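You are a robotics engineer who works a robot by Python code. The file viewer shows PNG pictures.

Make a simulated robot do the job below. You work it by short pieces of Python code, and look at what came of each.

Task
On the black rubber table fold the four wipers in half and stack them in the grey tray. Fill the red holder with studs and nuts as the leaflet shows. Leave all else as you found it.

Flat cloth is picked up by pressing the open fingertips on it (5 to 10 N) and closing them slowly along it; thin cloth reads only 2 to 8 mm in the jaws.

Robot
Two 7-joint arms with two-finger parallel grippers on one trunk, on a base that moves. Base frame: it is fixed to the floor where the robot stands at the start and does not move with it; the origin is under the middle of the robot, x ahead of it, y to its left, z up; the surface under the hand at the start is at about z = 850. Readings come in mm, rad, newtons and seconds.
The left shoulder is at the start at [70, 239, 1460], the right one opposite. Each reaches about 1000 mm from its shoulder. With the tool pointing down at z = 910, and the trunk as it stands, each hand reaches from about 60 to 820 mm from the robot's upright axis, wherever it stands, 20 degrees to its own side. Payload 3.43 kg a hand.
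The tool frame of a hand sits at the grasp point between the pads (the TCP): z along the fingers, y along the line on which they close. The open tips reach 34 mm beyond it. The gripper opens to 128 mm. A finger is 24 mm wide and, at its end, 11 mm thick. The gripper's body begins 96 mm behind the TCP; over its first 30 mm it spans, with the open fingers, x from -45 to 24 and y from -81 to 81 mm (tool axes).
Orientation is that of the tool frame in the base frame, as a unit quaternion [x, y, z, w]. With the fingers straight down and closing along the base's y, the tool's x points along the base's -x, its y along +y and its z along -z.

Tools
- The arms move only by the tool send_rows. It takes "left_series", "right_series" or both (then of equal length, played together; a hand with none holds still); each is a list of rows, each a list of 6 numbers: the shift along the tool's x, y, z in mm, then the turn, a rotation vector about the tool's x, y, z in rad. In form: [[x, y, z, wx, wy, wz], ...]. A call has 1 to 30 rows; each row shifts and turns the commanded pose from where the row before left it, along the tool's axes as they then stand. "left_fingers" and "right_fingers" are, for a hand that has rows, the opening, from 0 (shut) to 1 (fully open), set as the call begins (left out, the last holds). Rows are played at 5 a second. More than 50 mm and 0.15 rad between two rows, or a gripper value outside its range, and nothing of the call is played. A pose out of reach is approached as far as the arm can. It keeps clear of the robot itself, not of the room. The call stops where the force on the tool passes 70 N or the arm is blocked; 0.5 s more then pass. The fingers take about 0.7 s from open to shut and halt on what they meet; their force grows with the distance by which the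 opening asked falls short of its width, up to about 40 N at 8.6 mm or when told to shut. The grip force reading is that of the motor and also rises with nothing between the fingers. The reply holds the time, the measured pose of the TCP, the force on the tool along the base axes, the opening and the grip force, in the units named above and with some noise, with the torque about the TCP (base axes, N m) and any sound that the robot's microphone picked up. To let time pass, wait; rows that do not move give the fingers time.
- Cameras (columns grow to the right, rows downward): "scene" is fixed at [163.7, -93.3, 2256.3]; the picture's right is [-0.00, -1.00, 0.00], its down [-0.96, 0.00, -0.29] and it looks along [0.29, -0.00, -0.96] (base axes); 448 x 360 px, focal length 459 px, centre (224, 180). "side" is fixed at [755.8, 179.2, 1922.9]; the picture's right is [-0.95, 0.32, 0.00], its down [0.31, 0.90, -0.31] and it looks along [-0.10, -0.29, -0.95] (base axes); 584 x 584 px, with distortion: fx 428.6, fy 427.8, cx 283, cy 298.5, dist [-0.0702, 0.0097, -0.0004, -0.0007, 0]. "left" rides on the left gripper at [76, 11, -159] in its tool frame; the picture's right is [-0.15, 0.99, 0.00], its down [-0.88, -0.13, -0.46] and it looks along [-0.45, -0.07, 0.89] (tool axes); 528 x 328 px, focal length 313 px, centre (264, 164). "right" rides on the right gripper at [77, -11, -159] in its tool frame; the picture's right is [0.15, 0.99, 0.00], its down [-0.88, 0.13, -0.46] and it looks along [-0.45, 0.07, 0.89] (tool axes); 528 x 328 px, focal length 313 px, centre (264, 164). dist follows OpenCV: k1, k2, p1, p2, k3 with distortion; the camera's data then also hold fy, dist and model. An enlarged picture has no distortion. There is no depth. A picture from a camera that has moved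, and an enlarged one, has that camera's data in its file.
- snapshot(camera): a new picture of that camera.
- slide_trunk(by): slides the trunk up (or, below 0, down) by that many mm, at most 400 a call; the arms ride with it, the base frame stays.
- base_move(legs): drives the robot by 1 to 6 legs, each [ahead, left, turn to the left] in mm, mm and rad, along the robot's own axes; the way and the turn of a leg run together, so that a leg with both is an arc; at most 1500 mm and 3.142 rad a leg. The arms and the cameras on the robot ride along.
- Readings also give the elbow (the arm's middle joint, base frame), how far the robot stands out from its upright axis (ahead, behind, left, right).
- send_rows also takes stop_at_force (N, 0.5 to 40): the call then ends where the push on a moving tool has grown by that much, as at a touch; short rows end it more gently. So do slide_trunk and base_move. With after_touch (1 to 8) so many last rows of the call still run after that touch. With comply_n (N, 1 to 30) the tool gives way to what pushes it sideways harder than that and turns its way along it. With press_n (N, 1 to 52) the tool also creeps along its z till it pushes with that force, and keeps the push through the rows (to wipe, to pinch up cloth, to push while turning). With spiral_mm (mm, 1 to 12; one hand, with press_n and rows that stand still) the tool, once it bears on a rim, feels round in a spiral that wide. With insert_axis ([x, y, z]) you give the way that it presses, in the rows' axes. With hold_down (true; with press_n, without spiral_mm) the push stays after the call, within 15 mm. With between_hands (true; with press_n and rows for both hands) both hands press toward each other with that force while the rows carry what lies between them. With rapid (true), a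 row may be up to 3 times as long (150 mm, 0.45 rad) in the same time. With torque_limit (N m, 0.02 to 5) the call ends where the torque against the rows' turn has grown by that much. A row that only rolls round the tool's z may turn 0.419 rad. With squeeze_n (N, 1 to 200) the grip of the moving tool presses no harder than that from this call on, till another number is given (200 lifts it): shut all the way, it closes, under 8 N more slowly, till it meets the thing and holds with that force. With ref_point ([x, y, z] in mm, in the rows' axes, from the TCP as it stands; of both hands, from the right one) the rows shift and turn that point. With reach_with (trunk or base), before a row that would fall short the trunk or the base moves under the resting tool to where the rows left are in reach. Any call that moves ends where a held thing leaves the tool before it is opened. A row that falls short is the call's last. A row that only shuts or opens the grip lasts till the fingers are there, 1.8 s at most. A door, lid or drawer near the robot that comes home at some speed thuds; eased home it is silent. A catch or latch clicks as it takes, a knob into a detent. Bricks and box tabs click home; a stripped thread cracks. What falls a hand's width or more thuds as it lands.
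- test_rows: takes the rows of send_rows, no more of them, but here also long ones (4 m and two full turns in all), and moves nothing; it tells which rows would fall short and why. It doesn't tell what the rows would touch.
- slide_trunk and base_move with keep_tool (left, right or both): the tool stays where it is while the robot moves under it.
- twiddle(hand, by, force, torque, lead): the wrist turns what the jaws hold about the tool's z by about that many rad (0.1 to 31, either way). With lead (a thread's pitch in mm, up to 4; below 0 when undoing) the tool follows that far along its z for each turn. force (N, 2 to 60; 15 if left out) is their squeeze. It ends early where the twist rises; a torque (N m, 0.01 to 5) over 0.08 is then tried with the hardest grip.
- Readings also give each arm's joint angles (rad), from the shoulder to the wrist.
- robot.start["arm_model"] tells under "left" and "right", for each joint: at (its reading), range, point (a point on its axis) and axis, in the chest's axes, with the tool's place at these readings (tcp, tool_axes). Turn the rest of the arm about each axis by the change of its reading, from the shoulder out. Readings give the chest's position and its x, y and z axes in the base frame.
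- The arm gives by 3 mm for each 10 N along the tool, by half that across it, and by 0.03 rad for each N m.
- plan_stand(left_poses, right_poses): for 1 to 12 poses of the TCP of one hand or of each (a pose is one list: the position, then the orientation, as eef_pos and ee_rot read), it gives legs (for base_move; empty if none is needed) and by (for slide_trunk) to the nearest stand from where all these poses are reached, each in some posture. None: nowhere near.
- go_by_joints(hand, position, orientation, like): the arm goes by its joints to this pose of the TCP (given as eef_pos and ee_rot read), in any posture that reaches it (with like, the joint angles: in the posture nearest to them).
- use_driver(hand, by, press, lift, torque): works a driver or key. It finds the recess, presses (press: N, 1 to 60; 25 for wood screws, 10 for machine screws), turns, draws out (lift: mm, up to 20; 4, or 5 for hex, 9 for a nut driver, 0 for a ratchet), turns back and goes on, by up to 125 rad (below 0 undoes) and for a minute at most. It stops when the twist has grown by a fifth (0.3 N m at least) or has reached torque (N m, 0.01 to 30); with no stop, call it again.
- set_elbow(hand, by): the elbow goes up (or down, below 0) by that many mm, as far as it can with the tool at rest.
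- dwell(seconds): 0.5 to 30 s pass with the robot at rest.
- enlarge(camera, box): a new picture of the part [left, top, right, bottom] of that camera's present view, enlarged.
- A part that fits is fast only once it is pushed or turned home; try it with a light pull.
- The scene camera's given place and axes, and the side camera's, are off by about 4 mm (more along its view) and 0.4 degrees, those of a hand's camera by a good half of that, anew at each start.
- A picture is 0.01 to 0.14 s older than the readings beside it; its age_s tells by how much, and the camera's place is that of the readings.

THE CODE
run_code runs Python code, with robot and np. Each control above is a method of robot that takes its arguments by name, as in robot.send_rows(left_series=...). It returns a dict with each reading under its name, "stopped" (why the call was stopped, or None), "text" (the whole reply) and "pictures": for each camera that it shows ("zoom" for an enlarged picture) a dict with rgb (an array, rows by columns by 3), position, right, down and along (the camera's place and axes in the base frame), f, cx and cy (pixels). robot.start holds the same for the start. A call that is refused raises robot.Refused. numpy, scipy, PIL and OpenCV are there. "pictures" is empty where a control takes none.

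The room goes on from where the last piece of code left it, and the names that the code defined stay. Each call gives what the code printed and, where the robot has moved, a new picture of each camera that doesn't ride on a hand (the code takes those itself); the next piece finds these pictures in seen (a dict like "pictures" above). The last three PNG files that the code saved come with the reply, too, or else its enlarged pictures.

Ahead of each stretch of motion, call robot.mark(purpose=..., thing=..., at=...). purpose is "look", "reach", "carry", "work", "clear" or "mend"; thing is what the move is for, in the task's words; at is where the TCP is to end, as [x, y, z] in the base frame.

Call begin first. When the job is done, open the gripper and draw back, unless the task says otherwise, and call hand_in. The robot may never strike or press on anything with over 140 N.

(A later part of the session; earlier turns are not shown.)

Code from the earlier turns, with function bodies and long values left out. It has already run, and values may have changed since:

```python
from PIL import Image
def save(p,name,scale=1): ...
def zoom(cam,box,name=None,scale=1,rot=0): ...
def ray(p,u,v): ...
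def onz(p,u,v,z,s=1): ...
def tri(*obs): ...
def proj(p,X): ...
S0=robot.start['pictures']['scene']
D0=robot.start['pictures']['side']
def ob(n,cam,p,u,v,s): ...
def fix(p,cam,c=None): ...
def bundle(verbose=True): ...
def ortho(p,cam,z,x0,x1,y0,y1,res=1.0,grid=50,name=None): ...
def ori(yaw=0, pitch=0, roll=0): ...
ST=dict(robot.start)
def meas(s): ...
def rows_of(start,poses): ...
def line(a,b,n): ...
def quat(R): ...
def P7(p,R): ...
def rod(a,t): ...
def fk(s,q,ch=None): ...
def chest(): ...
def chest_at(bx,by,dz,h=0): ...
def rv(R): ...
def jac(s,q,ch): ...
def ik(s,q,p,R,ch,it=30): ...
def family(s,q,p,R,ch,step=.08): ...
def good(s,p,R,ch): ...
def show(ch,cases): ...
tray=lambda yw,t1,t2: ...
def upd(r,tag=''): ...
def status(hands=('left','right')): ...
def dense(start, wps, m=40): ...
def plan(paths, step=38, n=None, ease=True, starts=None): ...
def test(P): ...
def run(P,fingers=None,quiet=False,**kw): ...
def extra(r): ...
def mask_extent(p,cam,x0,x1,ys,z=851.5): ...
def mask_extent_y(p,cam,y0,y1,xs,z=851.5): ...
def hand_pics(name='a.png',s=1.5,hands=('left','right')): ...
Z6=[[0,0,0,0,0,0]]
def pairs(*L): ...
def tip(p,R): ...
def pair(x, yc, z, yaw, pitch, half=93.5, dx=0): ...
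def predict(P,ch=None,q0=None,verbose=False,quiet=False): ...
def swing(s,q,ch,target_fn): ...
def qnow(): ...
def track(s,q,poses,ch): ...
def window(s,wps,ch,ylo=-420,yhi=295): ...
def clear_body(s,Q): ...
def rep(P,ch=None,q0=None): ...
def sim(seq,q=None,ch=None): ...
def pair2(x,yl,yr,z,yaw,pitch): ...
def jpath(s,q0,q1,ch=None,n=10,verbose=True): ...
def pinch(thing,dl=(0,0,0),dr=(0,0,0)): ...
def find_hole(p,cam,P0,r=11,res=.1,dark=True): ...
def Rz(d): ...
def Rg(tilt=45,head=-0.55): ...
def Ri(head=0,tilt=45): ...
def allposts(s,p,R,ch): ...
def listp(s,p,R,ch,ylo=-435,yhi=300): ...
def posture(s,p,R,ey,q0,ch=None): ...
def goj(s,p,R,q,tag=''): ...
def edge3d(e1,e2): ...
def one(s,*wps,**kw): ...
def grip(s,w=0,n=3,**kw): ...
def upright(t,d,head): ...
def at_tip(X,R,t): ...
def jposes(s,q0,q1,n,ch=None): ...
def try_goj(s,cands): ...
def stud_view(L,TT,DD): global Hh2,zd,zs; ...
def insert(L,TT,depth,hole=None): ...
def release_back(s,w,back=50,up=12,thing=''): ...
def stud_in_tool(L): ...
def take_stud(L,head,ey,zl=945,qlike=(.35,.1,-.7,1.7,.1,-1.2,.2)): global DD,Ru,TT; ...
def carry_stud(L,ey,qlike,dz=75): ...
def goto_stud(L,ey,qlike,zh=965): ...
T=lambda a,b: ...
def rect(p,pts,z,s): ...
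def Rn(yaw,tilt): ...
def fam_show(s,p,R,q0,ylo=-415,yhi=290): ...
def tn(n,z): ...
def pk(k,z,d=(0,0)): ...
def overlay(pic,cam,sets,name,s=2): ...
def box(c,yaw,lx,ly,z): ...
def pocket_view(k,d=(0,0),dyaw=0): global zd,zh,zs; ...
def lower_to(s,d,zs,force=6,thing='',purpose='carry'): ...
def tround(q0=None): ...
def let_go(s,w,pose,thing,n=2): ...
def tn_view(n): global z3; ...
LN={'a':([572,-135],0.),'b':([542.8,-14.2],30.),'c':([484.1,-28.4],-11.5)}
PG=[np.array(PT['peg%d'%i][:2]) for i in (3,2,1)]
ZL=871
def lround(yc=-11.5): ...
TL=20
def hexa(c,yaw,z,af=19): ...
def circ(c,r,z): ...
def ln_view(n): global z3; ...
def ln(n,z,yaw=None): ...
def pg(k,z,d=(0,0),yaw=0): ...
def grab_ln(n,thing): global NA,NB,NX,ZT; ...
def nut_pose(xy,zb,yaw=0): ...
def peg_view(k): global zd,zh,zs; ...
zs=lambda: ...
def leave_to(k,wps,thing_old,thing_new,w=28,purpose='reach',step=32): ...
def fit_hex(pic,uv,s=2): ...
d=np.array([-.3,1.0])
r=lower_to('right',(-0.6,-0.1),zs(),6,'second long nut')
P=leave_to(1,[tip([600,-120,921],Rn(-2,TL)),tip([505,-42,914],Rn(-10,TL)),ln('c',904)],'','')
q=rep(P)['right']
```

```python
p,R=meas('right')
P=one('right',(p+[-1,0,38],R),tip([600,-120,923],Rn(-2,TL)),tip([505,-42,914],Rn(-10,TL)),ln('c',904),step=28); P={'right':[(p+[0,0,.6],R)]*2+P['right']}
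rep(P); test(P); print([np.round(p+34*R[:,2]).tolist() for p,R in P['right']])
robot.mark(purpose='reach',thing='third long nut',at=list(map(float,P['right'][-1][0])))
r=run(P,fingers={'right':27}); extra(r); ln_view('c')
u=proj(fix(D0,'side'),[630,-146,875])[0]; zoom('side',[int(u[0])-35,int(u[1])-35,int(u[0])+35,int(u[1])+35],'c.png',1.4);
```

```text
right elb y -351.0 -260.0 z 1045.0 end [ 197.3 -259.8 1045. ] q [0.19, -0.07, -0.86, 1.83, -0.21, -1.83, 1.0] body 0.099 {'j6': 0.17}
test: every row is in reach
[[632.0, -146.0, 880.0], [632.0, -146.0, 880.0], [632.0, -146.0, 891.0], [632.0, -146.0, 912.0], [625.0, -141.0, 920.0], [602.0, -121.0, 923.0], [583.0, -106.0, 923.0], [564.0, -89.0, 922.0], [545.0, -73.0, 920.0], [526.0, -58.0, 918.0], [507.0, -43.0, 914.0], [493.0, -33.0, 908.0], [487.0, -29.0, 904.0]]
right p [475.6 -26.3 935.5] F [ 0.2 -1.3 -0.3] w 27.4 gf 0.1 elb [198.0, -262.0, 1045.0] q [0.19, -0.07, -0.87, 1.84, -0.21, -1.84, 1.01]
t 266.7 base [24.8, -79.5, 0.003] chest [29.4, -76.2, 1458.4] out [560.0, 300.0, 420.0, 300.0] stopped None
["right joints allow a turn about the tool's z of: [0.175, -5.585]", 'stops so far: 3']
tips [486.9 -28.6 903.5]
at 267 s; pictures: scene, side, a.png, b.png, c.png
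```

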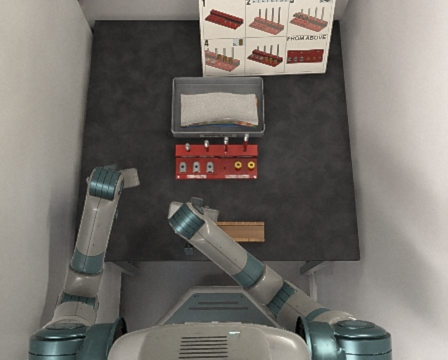

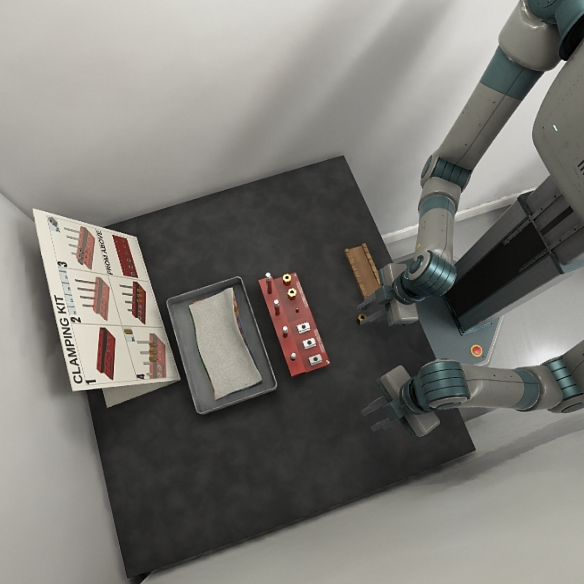

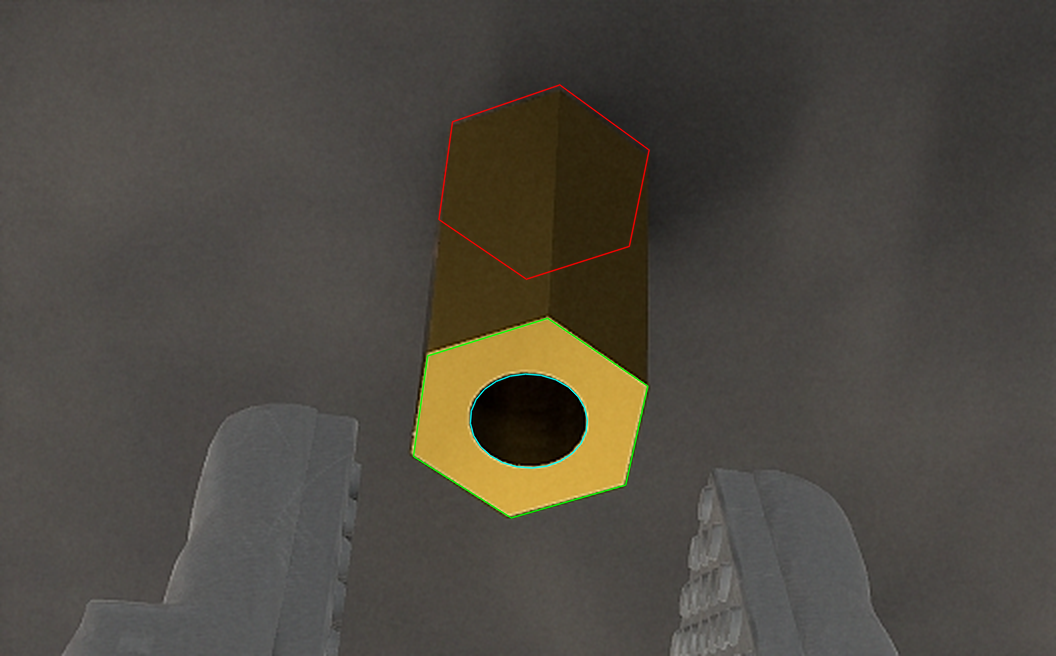

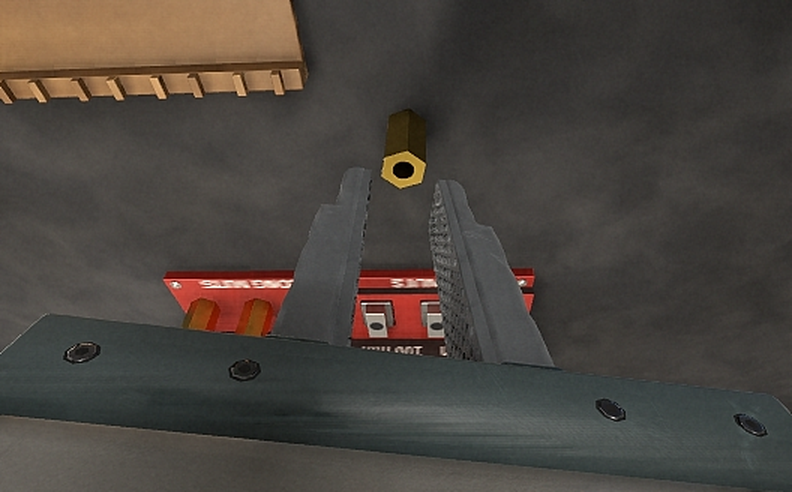

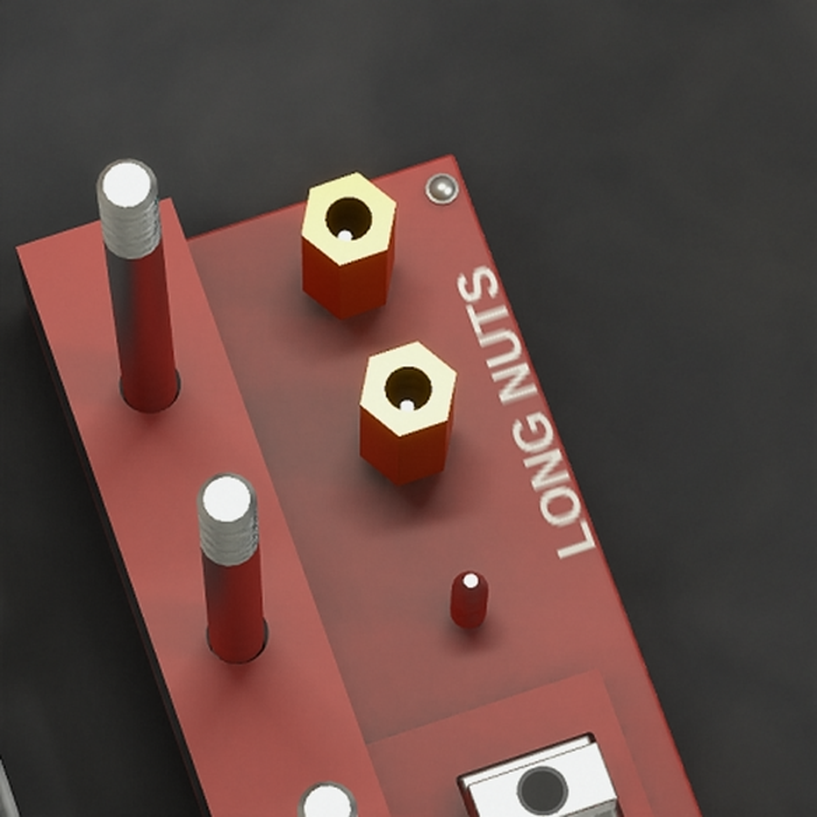

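```python
grab_ln('c','third long nut')
if 17.5<ST['right_gripper_width']<19.6:
    d=np.array([-.4,.9])
    P=one('right',nut_pose(LN['c'][0],872,LN['c'][1]),nut_pose([525,-50],893,-8),nut_pose(PG[2]+d+[-22,11],900,-1),nut_pose(PG[2]+d,897),nut_pose(PG[2]+d,888),step=26); q=rep(P); test(P)
    print([np.round(p+R@NB).tolist() for p,R in P['right']])
```

```text
right elb y -267.0 -263.0 z 1043.0 end [ 191.  -266.9 1043.2] q [0.18, -0.05, -0.87, 1.76, -0.21, -1.74, 1.03] body 0.108 {'j6': 0.21}
right p [474.9 -26.4 902.3] F [ 0.  -0.9 -0.6] w 27.4 gf 0.0 elb [189.0, -267.0, 1042.0] q [0.17, -0.06, -0.87, 1.77, -0.22, -1.74, 1.03]
t 267.9 base [24.8, -79.5, 0.003] chest [29.4, -76.2, 1458.4] out [560.0, 300.0, 420.0, 310.0] stopped None
right p [474.7 -26.6 902.4] F [ 0.4 -0.7 -0.7] w 18.5 gf 28.2 elb [189.0, -267.0, 1042.0] q [0.17, -0.06, -0.87, 1.77, -0.22, -1.75, 1.03]
t 268.8 base [24.8, -79.5, 0.003] chest [29.4, -76.1, 1458.4] out [560.0, 300.0, 420.0, 310.0] stopped None
["right joints allow a turn about the tool's z of: [0.349, -5.585]", 'stops so far: 3']
tips [486.  -29.  870.4]
[ 8.6  0.  52.1] [-0.3 -0.  -0.9]
tips [486.  -29.  870.4]
right elb y -319.0 -263.0 z 1044.0 end [ 292.7 -319.2 1077.9] q [0.42, 0.06, -0.69, 1.63, 0.09, -1.65, 0.7] body 0.108 {'j6': 0.19}
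test: every row is in reach
[[484.0, -28.0, 860.0], [485.0, -29.0, 875.0], [504.0, -39.0, 887.0], [528.0, -51.0, 893.0], [549.0, -62.0, 896.0], [570.0, -73.0, 898.0], [592.0, -85.0, 900.0], [615.0, -96.0, 900.0], [630.0, -103.0, 897.0], [630.0, -103.0, 888.0]]
at 269 s; pictures: scene, side, a.png, b.png
```

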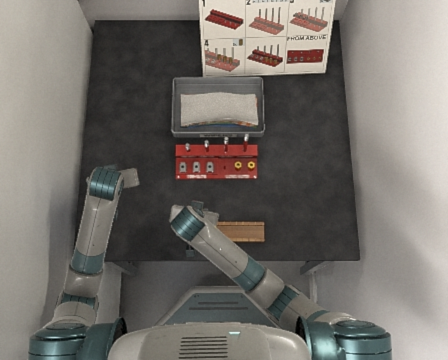

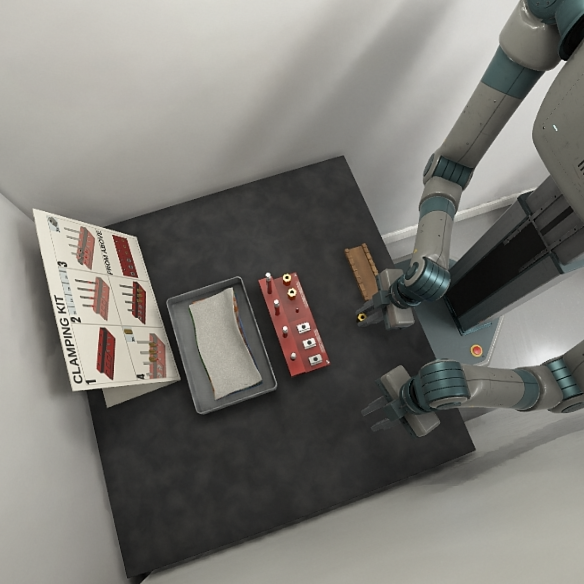

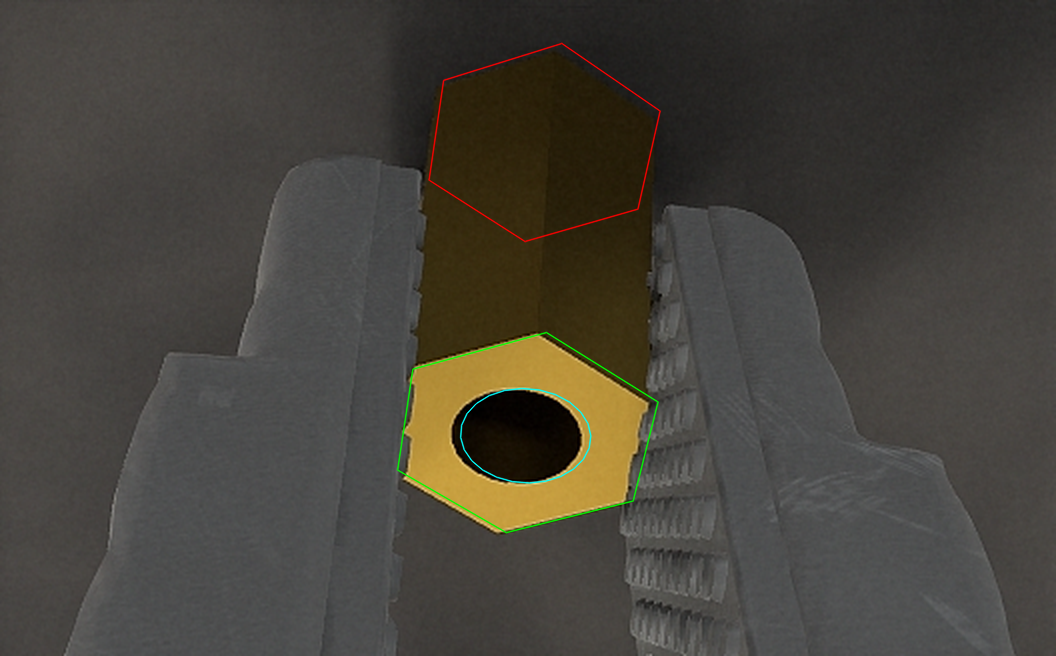

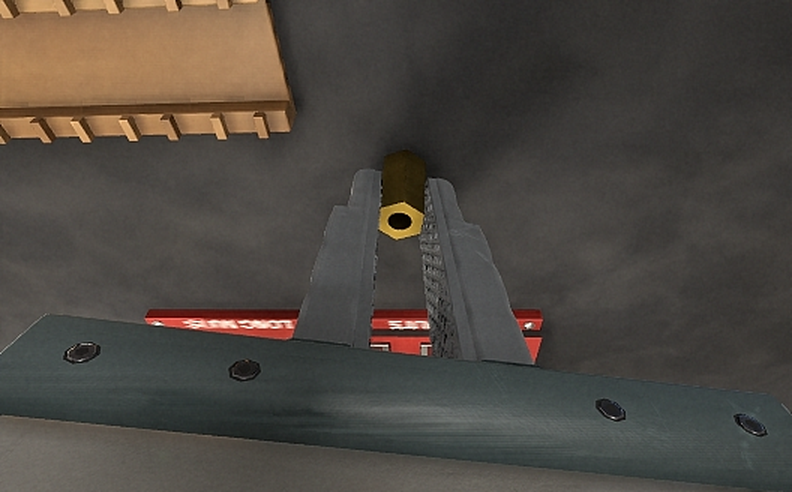

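```python
robot.mark(purpose='carry',thing='third long nut',at=list(map(float,P['right'][-1][0])))
r=run(P); extra(r); peg_view(2)
```

```text
right p [ 620.5 -102.7  940.1] F [ 0.4 -1.1 -0.8] w 18.5 gf 27.2 elb [291.0, -320.0, 1076.0] q [0.41, 0.06, -0.7, 1.65, 0.08, -1.66, 0.7]
t 271.3 base [24.8, -79.5, 0.003] chest [30.1, -76.5, 1458.5] out [620.0, 300.0, 420.0, 320.0] stopped None
["right joints allow a turn about the tool's z of: [0.873, -5.061]", 'stops so far: 3']
nut bottom [ 630.5 -102.8  888.3] axis [-0.008, 0.002, 1.0] yaw 0.2 off [0.3 1.6]
at 271 s; pictures: scene, side, a.png, b.png, c.png
```

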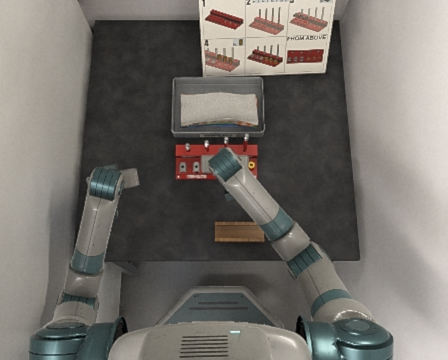

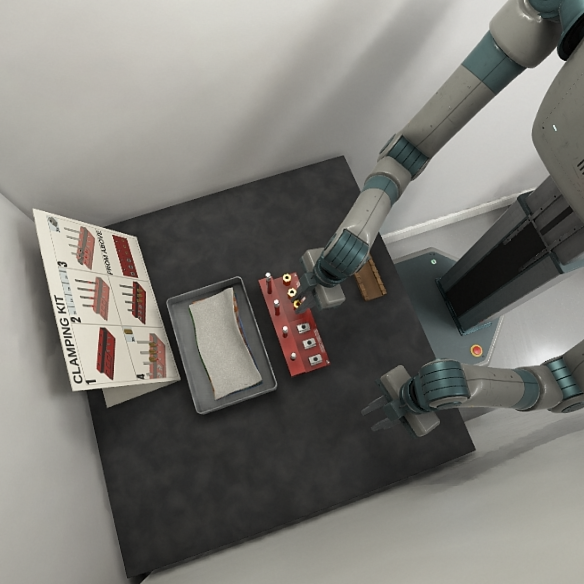

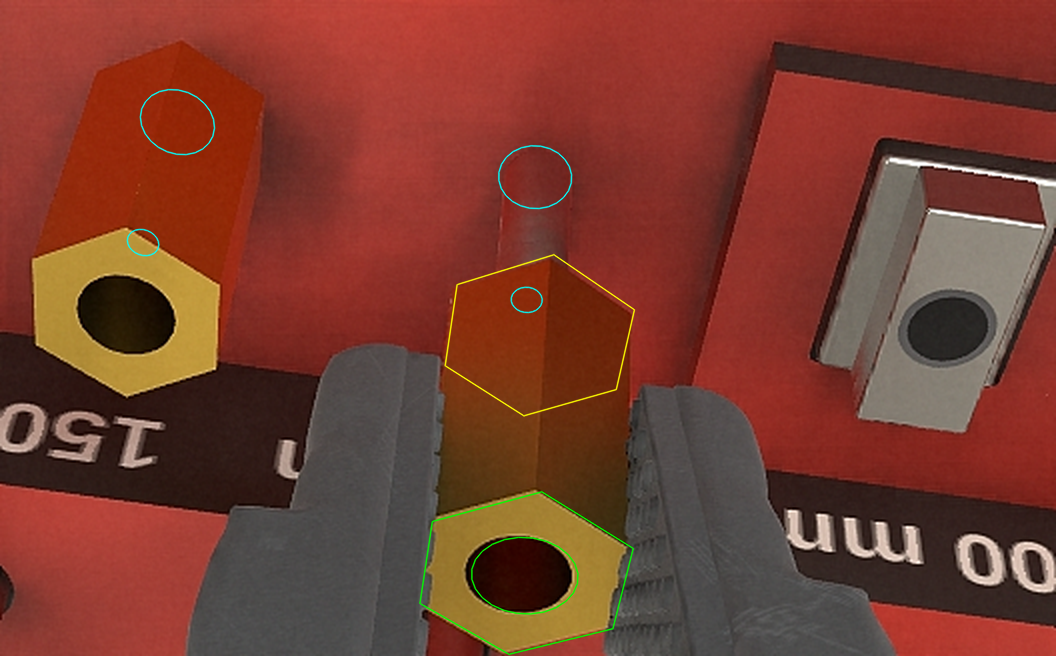

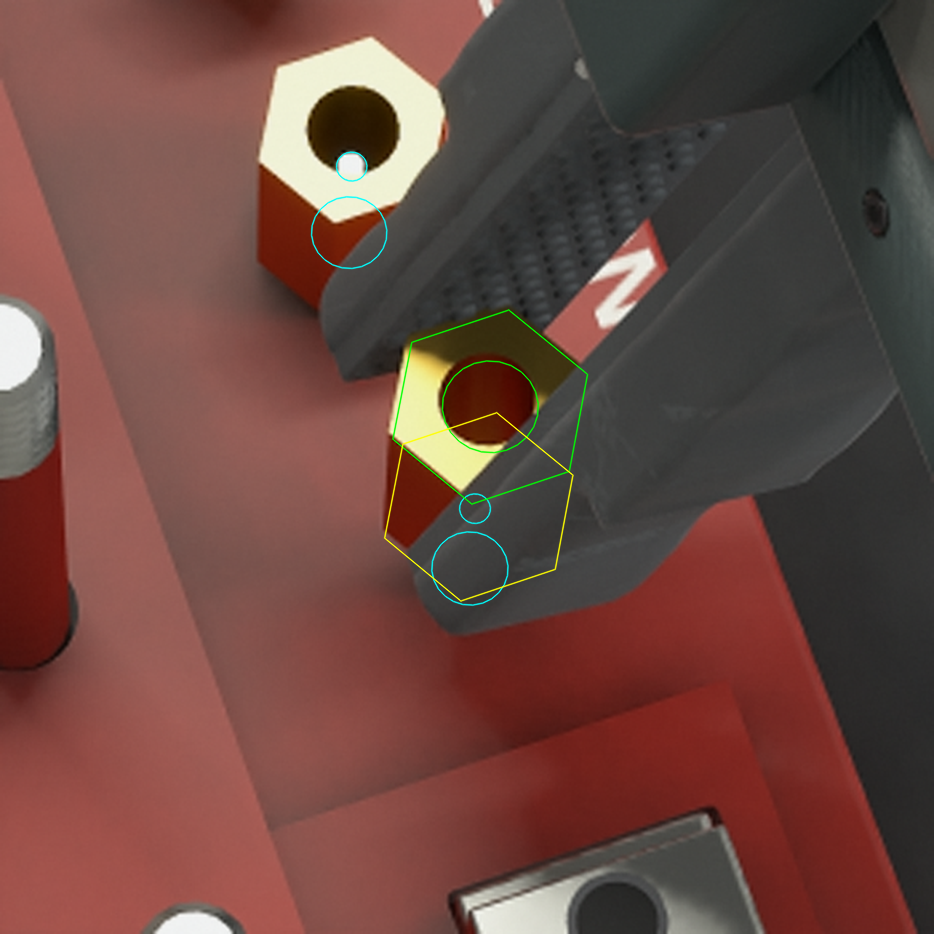

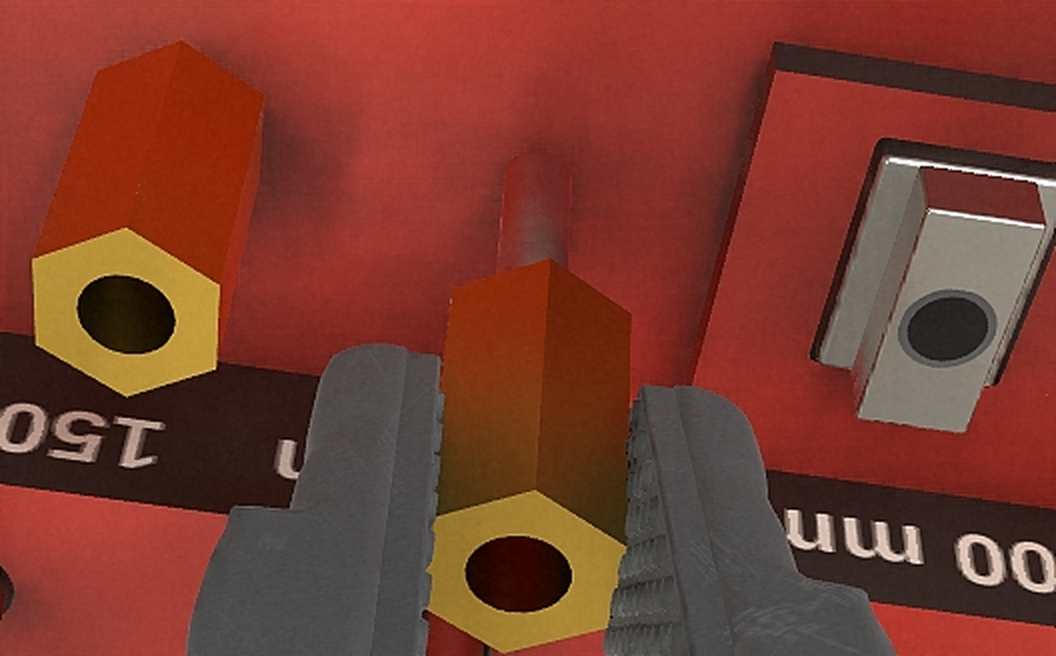

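```python
r=lower_to('right',(-0.4,-1.1),zs(),6,'third long nut')
peg_view(2)
p,R=meas('right')
for tgt,yaw,ti in (([540,-215,965],-15,25),([520,-200,965],-20,28),([500,-180,975],-20,30)):
    print(tgt); rep(one('right',(p+[-1,0,38],R),tip([595,-125,942],Rn(-3,22)),tip(tgt,Rn(yaw,ti)),step=32))
```

```text
right p [ 620.  -104.   910.3] F [ 0.1 -1.1  2.5] w 18.5 gf 27.9 elb [282.0, -321.0, 1071.0] q [0.39, 0.06, -0.7, 1.59, 0.07, -1.58, 0.7]
t 273.3 base [24.8, -79.5, 0.003] chest [29.8, -76.6, 1458.6] out [620.0, 300.0, 420.0, 320.0] stopped None
["right joints allow a turn about the tool's z of: [0.873, -5.061]", 'stops so far: 3']
tips [ 631.8 -104.   878.4]
nut bottom [ 630.  -104.1  858.5] axis [-0.008, 0.002, 1.0] yaw 0.2 off [-0.2  0.3]
[540, -215, 965]
right elb y -387.0 -319.0 z 1052.0 end [ 209.4 -387.4 1051.6] q [0.21, 0.21, -0.61, 2.12, -0.04, -1.89, 0.87] body 0.245 {'j6': 0.11}
[520, -200, 965]
right elb y -369.0 -319.0 z 1044.0 end [ 191.6 -369.3 1044.3] q [0.17, 0.18, -0.67, 2.15, -0.19, -1.91, 0.96] body 0.245 {'j6': 0.1}
[500, -180, 975]
right elb y -357.0 -319.0 z 1041.0 end [ 182.3 -356.7 1040.8] q [0.15, 0.15, -0.75, 2.19, -0.27, -1.95, 0.98] body 0.245 {'j6': 0.06}
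at 273 s; pictures: scene, side, a.png, b.png, c.png
```

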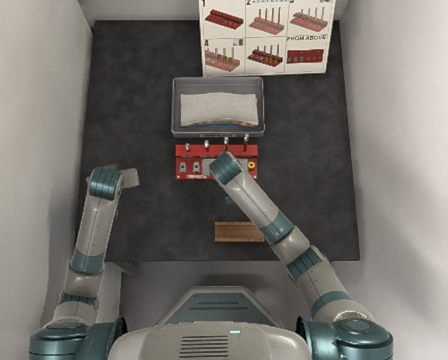

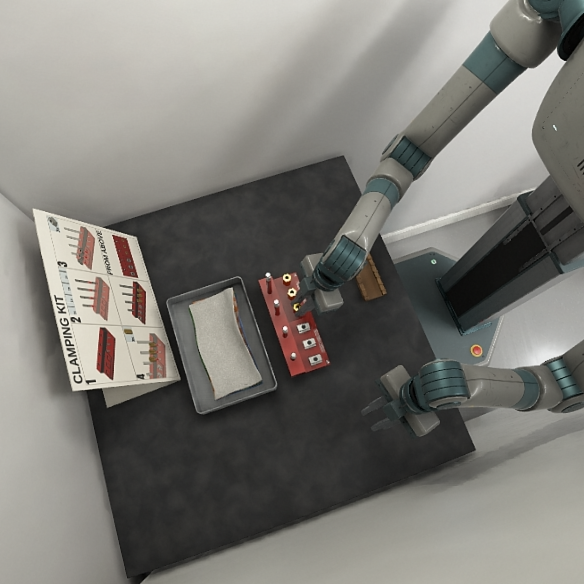

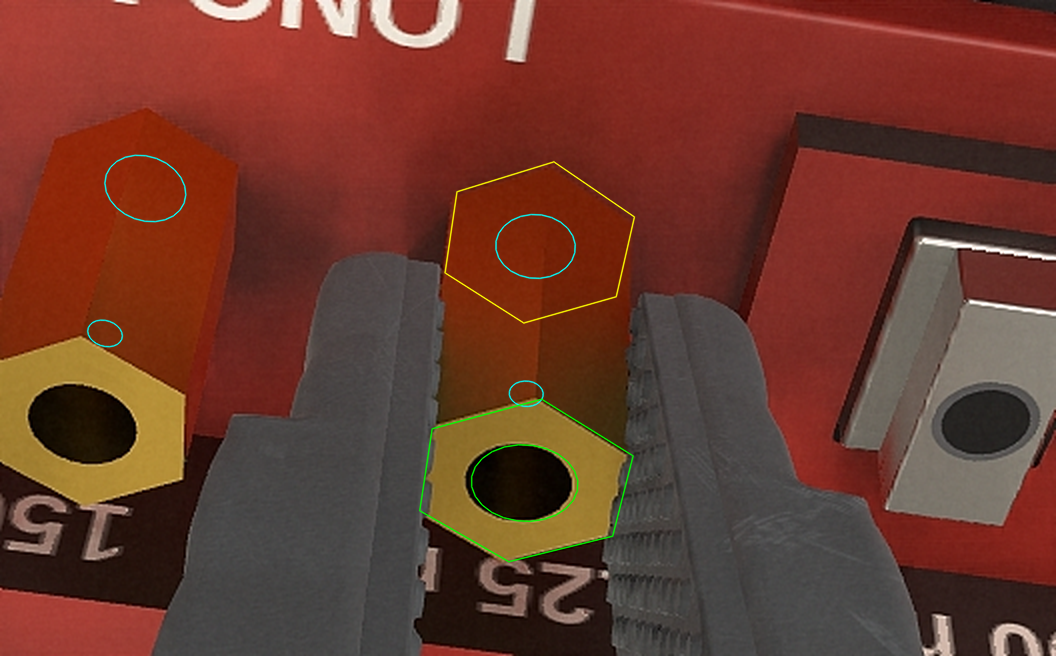

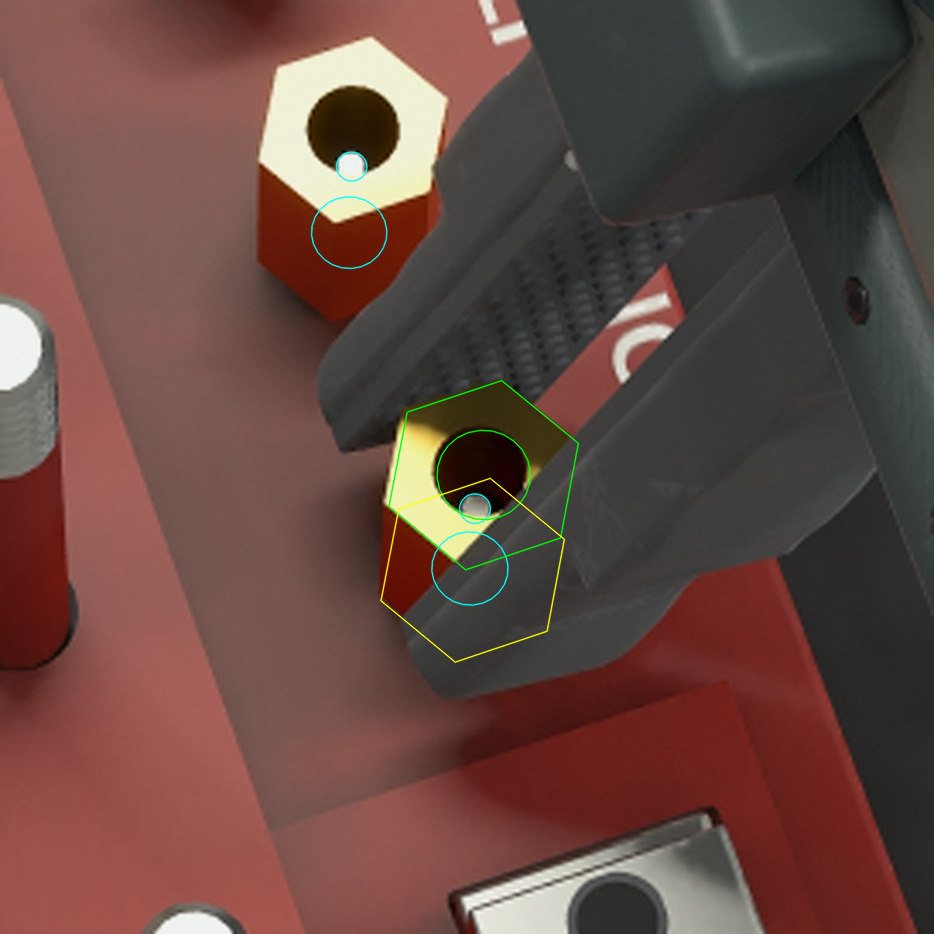

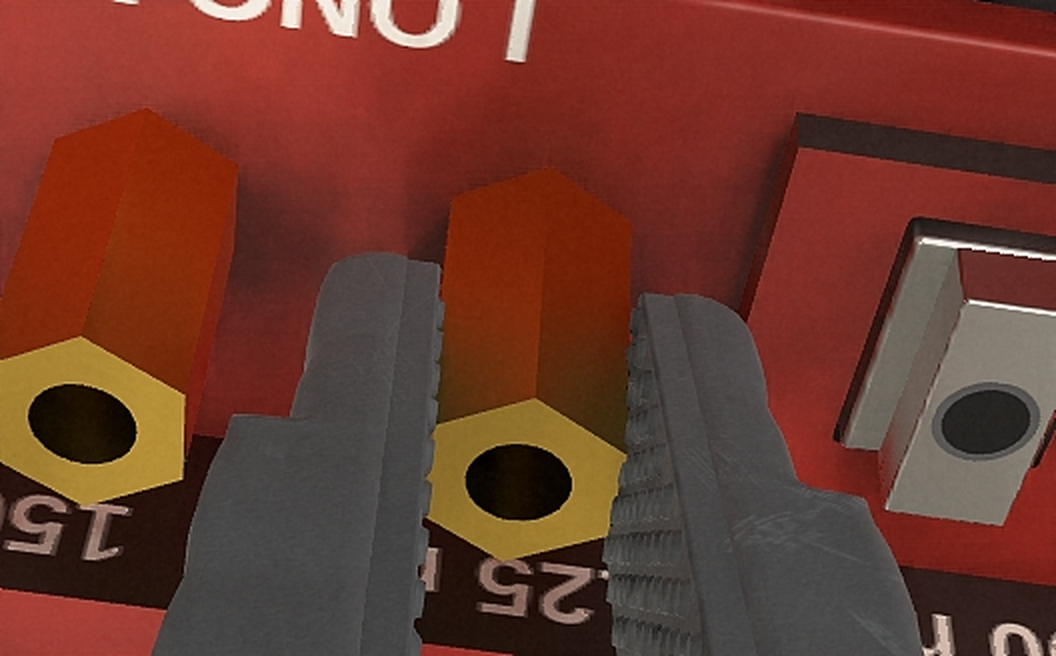

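```python
p,R=meas('right'); up=(p+[-2,0,42],R)
P1=one('right',up,n=2); P1={'right':[(p+[0,0,.6],R)]*2+P1['right']}; q1=rep(P1)['right']
wps=[tip([590,-128,945],Rn(-3,24)),tip([520,-210,970],Rn(-15,33))]
P2=plan({'right':wps},step=32,starts={'right':up}); rep(P2,q0={'right':q1}); predict(P2,q0={'right':q1})
```

```text
right elb y -319.0 -319.0 z 1073.0 end [ 292.9 -319.1 1078. ] q [0.42, 0.06, -0.69, 1.67, 0.09, -1.68, 0.69] body 0.243 {}
right elb y -397.0 -323.0 z 1045.0 end [ 175.8 -397.1 1045.5] q [0.13, 0.24, -0.7, 2.21, -0.21, -1.82, 0.92] body 0.254 {'j6': 0.18}
right elbow y -397.0 -323.0 zmin 1045.0 end [ 175.6 -396.8 1045.4] err 0.2 q [0.13, 0.24, -0.7, 2.21, -0.21, -1.82, 0.92] tight {'j4': 0.31, 'j6': 0.18}
at 273 s; pictures: none, as the robot has not moved
```

```python
robot.mark(purpose='clear',thing='third long nut',at=list(map(float,wps[-1][0])))
r=run(P1,fingers={'right':27}); extra(r)
if not r['stopped']:
    P2=one('right',*wps,step=32); rep(P2); test(P2)
    rows=rows_of(meas('right'),P2['right'])
    r=upd(robot.send_rows(right_series=rows,right_fingers=.7,left_series=Z6*len(rows),left_fingers=.7)); status(('left','right')); extra(r)
u=proj(fix(D0,'side'),[650,-80,880])[0]; zA=zoom('side',[int(u[0])-62,int(u[1])-62,int(u[0])+62,int(u[1])+62],'a.png',1.7,rot=-1)
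u=proj(fix(D0,'side'),[830,-80,880])[0]; zB=zoom('side',[int(u[0])-80,int(u[1])-80,int(u[0])+80,int(u[1])+80],'b.png',1.7,rot=-1)
zC=zoom('scene',[150,65,290,190],'c.png',2.4)
```

```text
right p [ 618.3 -104.5  949.9] F [ 0.  -1.  -0.5] w 27.4 gf 0.0 elb [294.0, -324.0, 1077.0] q [0.42, 0.07, -0.69, 1.68, 0.1, -1.69, 0.7]
t 275.0 base [24.8, -79.5, 0.003] chest [30.2, -76.6, 1458.5] out [620.0, 300.0, 420.0, 320.0] stopped None
["right joints allow a turn about the tool's z of: [0.873, -5.061]", 'stops so far: 3']
right elb y -400.0 -325.0 z 1046.0 end [ 178.5 -400.  1046.5] q [0.14, 0.25, -0.71, 2.21, -0.21, -1.82, 0.93] body 0.261 {'j6': 0.18}
test: every row is in reach
left p [558.3 203.1 974.6] F [ 0.3 -0.1  0.6] w 89.6 gf 0.1 elb [185.0, 274.0, 1054.0] q [0.14, 0.28, -0.19, 2.04, 0.16, -1.8, 0.47]
right p [ 501.5 -205.5  998.4] F [ 0.3 -1.2 -0.9] w 89.6 gf 0.0 elb [177.0, -401.0, 1045.0] q [0.13, 0.25, -0.72, 2.22, -0.22, -1.83, 0.93]
t 277.7 base [24.8, -79.5, 0.003] chest [29.3, -77.2, 1458.5] out [570.0, 300.0, 420.0, 400.0] stopped None
["left joints allow a turn about the tool's z of: [5.061, -1.396]", "right joints allow a turn about the tool's z of: [1.396, -5.76]", 'stops so far: 3']
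at 278 s; pictures: scene, side, a.png, b.png, c.png
```

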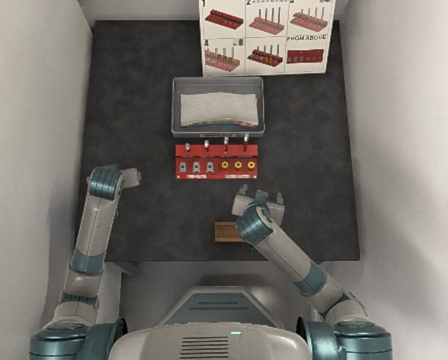

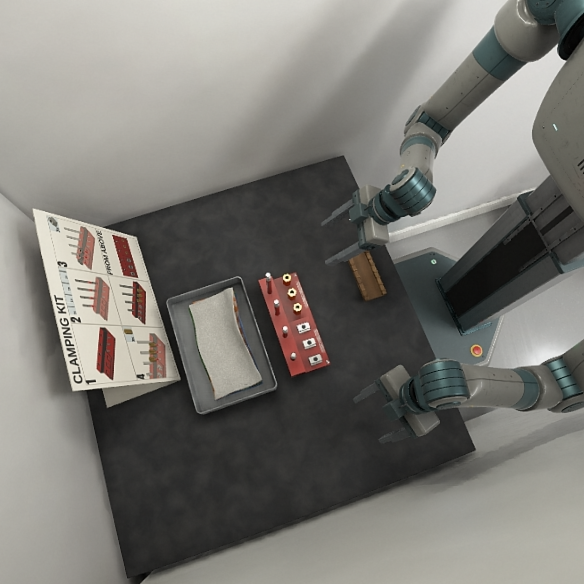

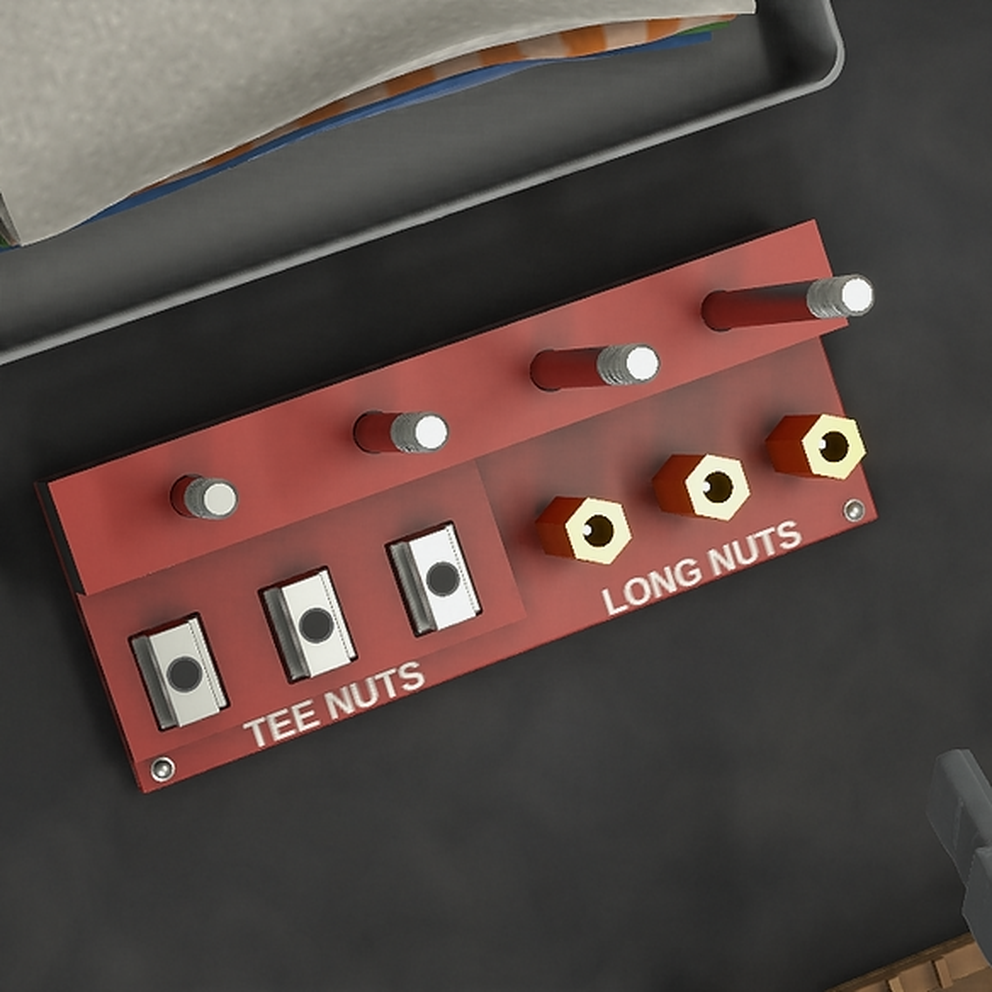

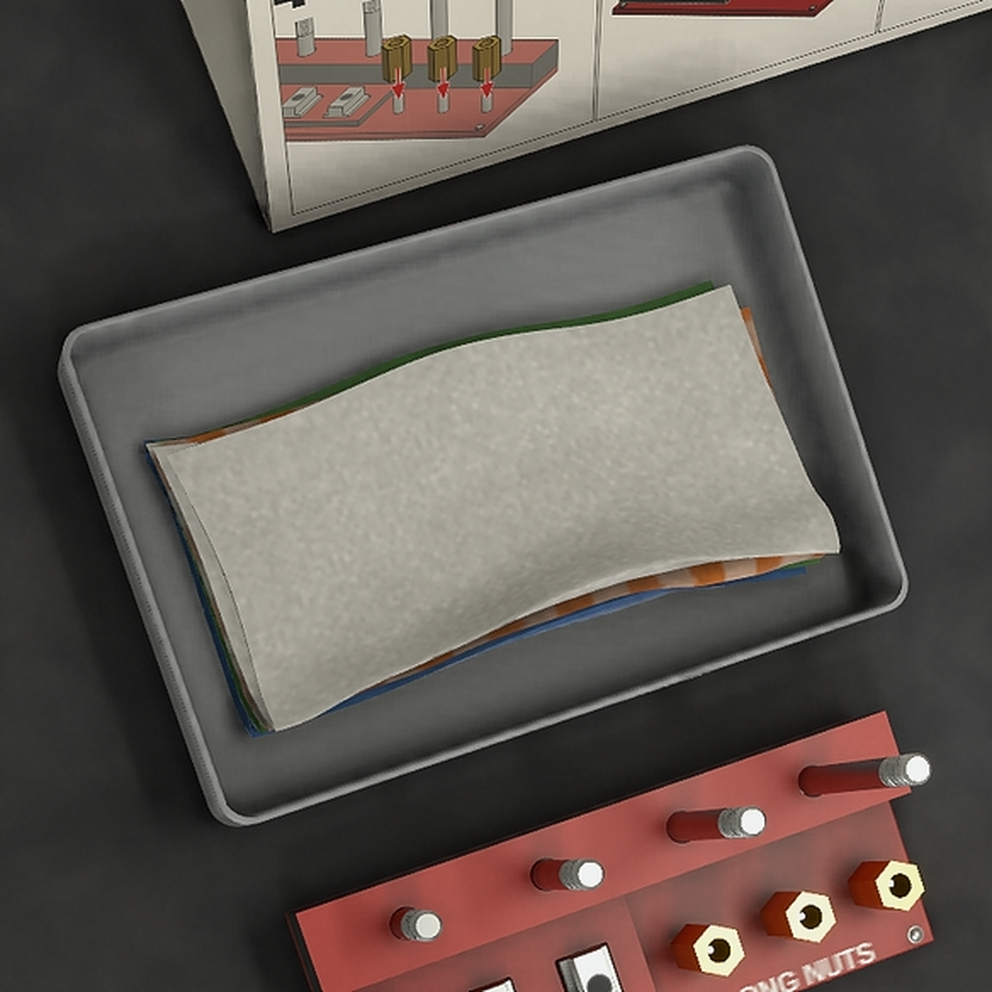

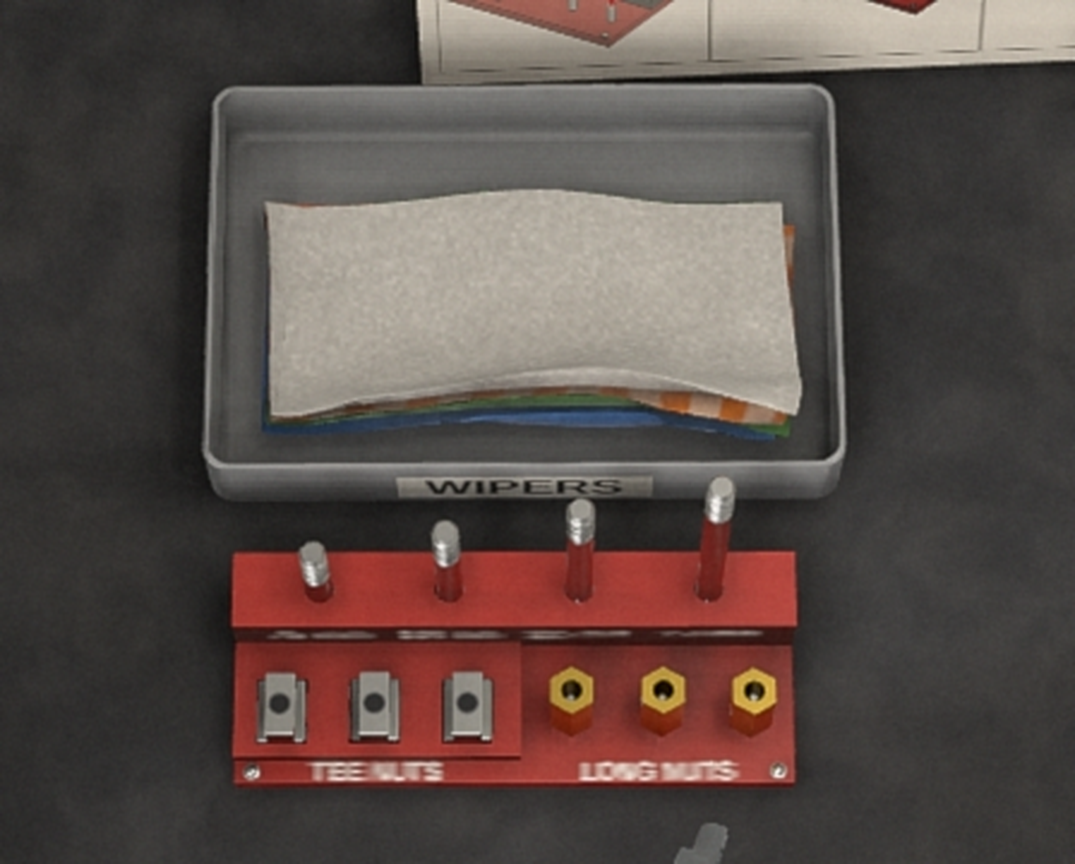

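```python
sc=robot.snapshot(camera='scene')['pictures']['scene']; sd=robot.snapshot(camera='side')['pictures']['side']
save(np.hstack([S0['rgb'],sc['rgb']]),'a.png',1.7)
save(np.hstack([D0['rgb'],sd['rgb']]),'b.png',1.3)
H=hand_pics('c.png',1.6,('right',))
```

```text
at 278 s; pictures: a.png, b.png, c.png
```

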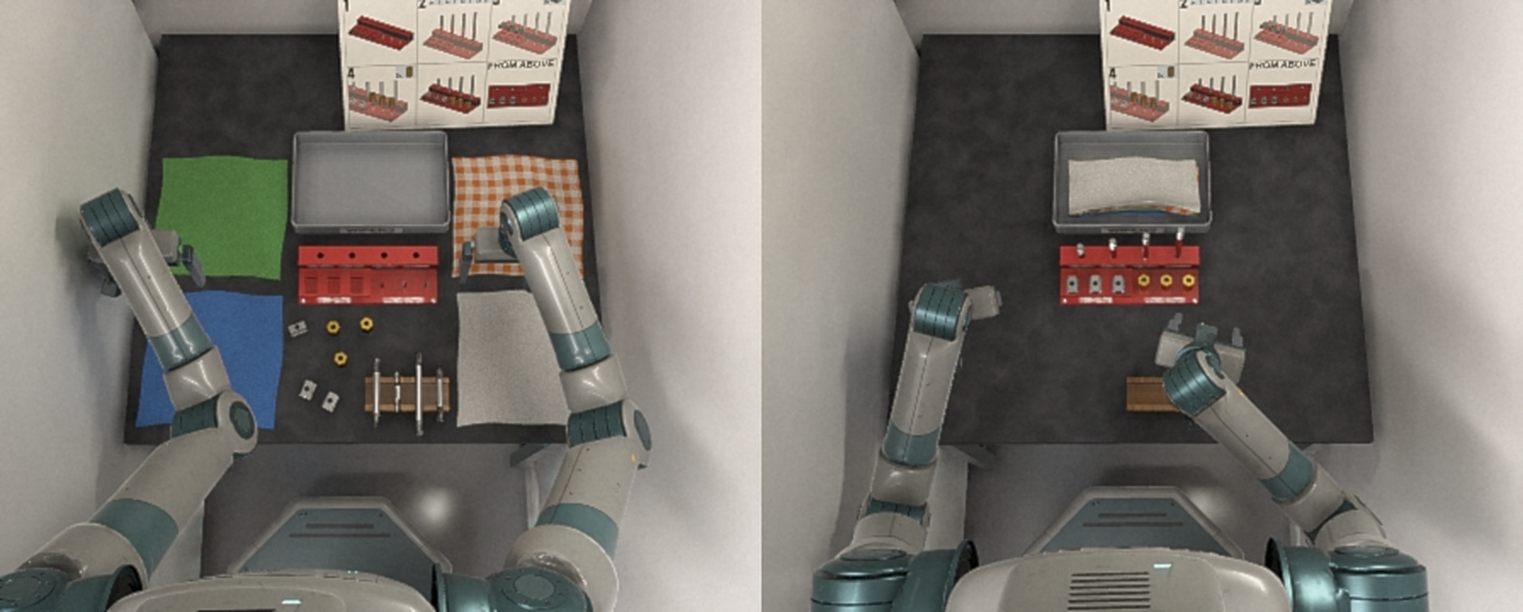

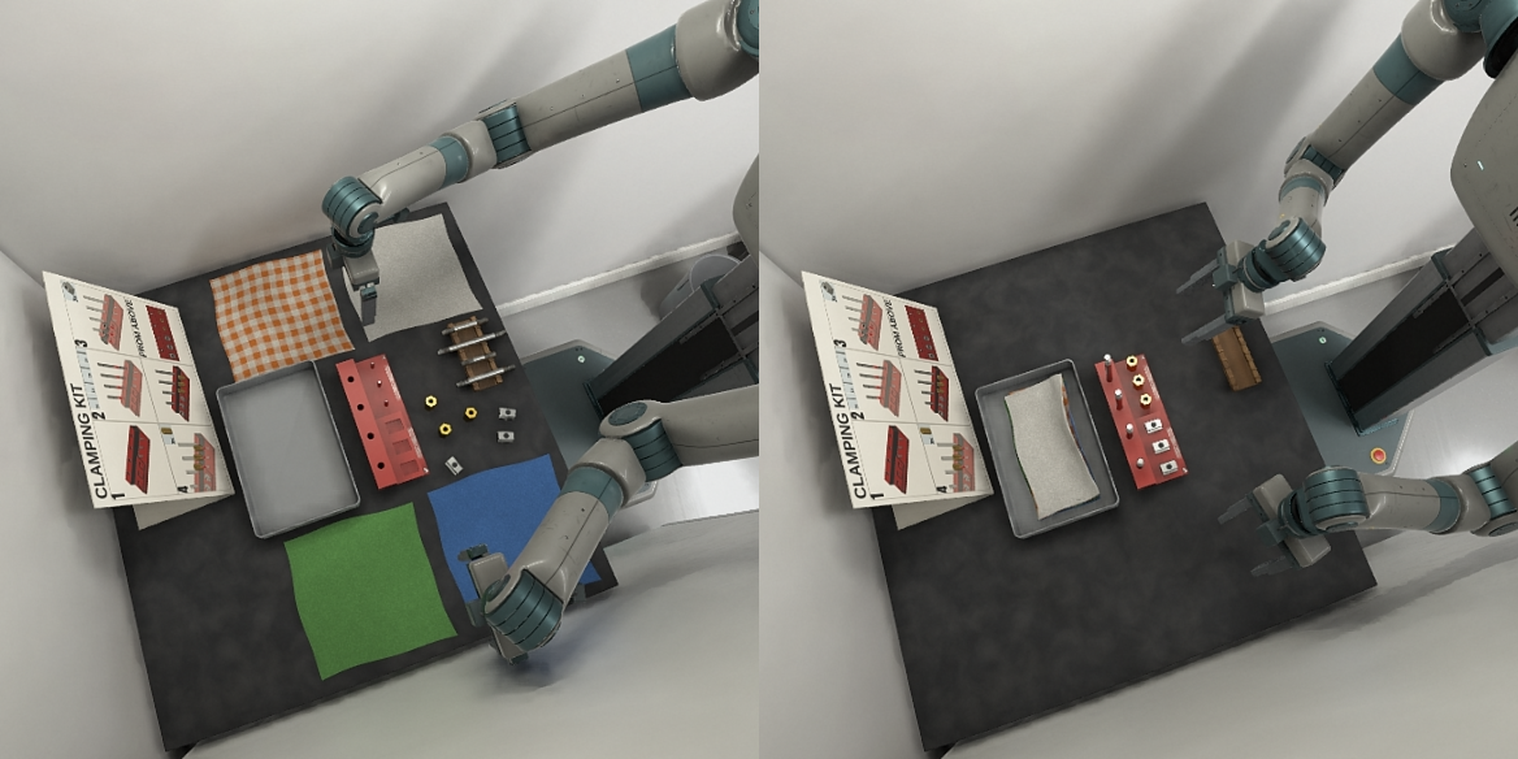

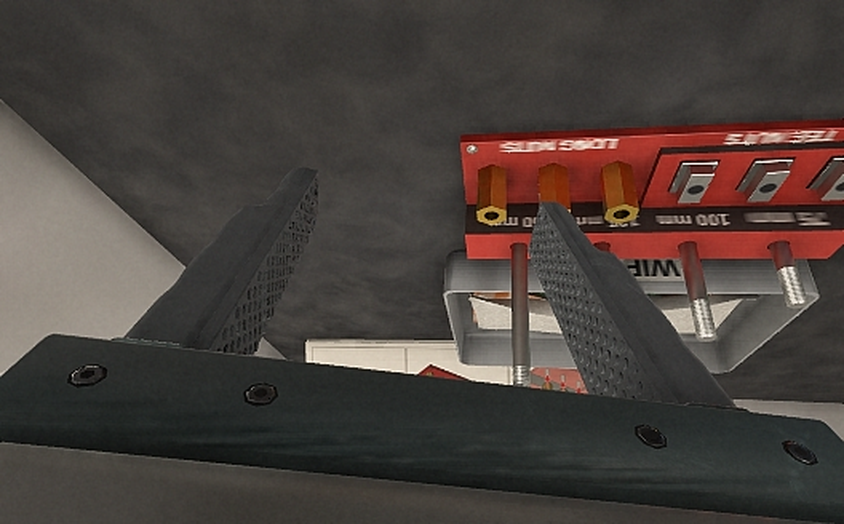

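```python
z=zoom('side',[464,150,584,270]); a=np.array(Image.fromarray(D0['rgb'][150:270,464:584]).resize(z['rgb'].shape[1::-1],Image.LANCZOS))
save(np.hstack([a,z['rgb']]),'a.png',1.2)
print(onz(fix(D0,'side'),553,215,280),onz(fix(D0,'side'),530,232,0))
```

```text
[-656.9 -306.4  280. ] [-729.9 -341.7    0. ]
at 278 s; pictures: a.png
```

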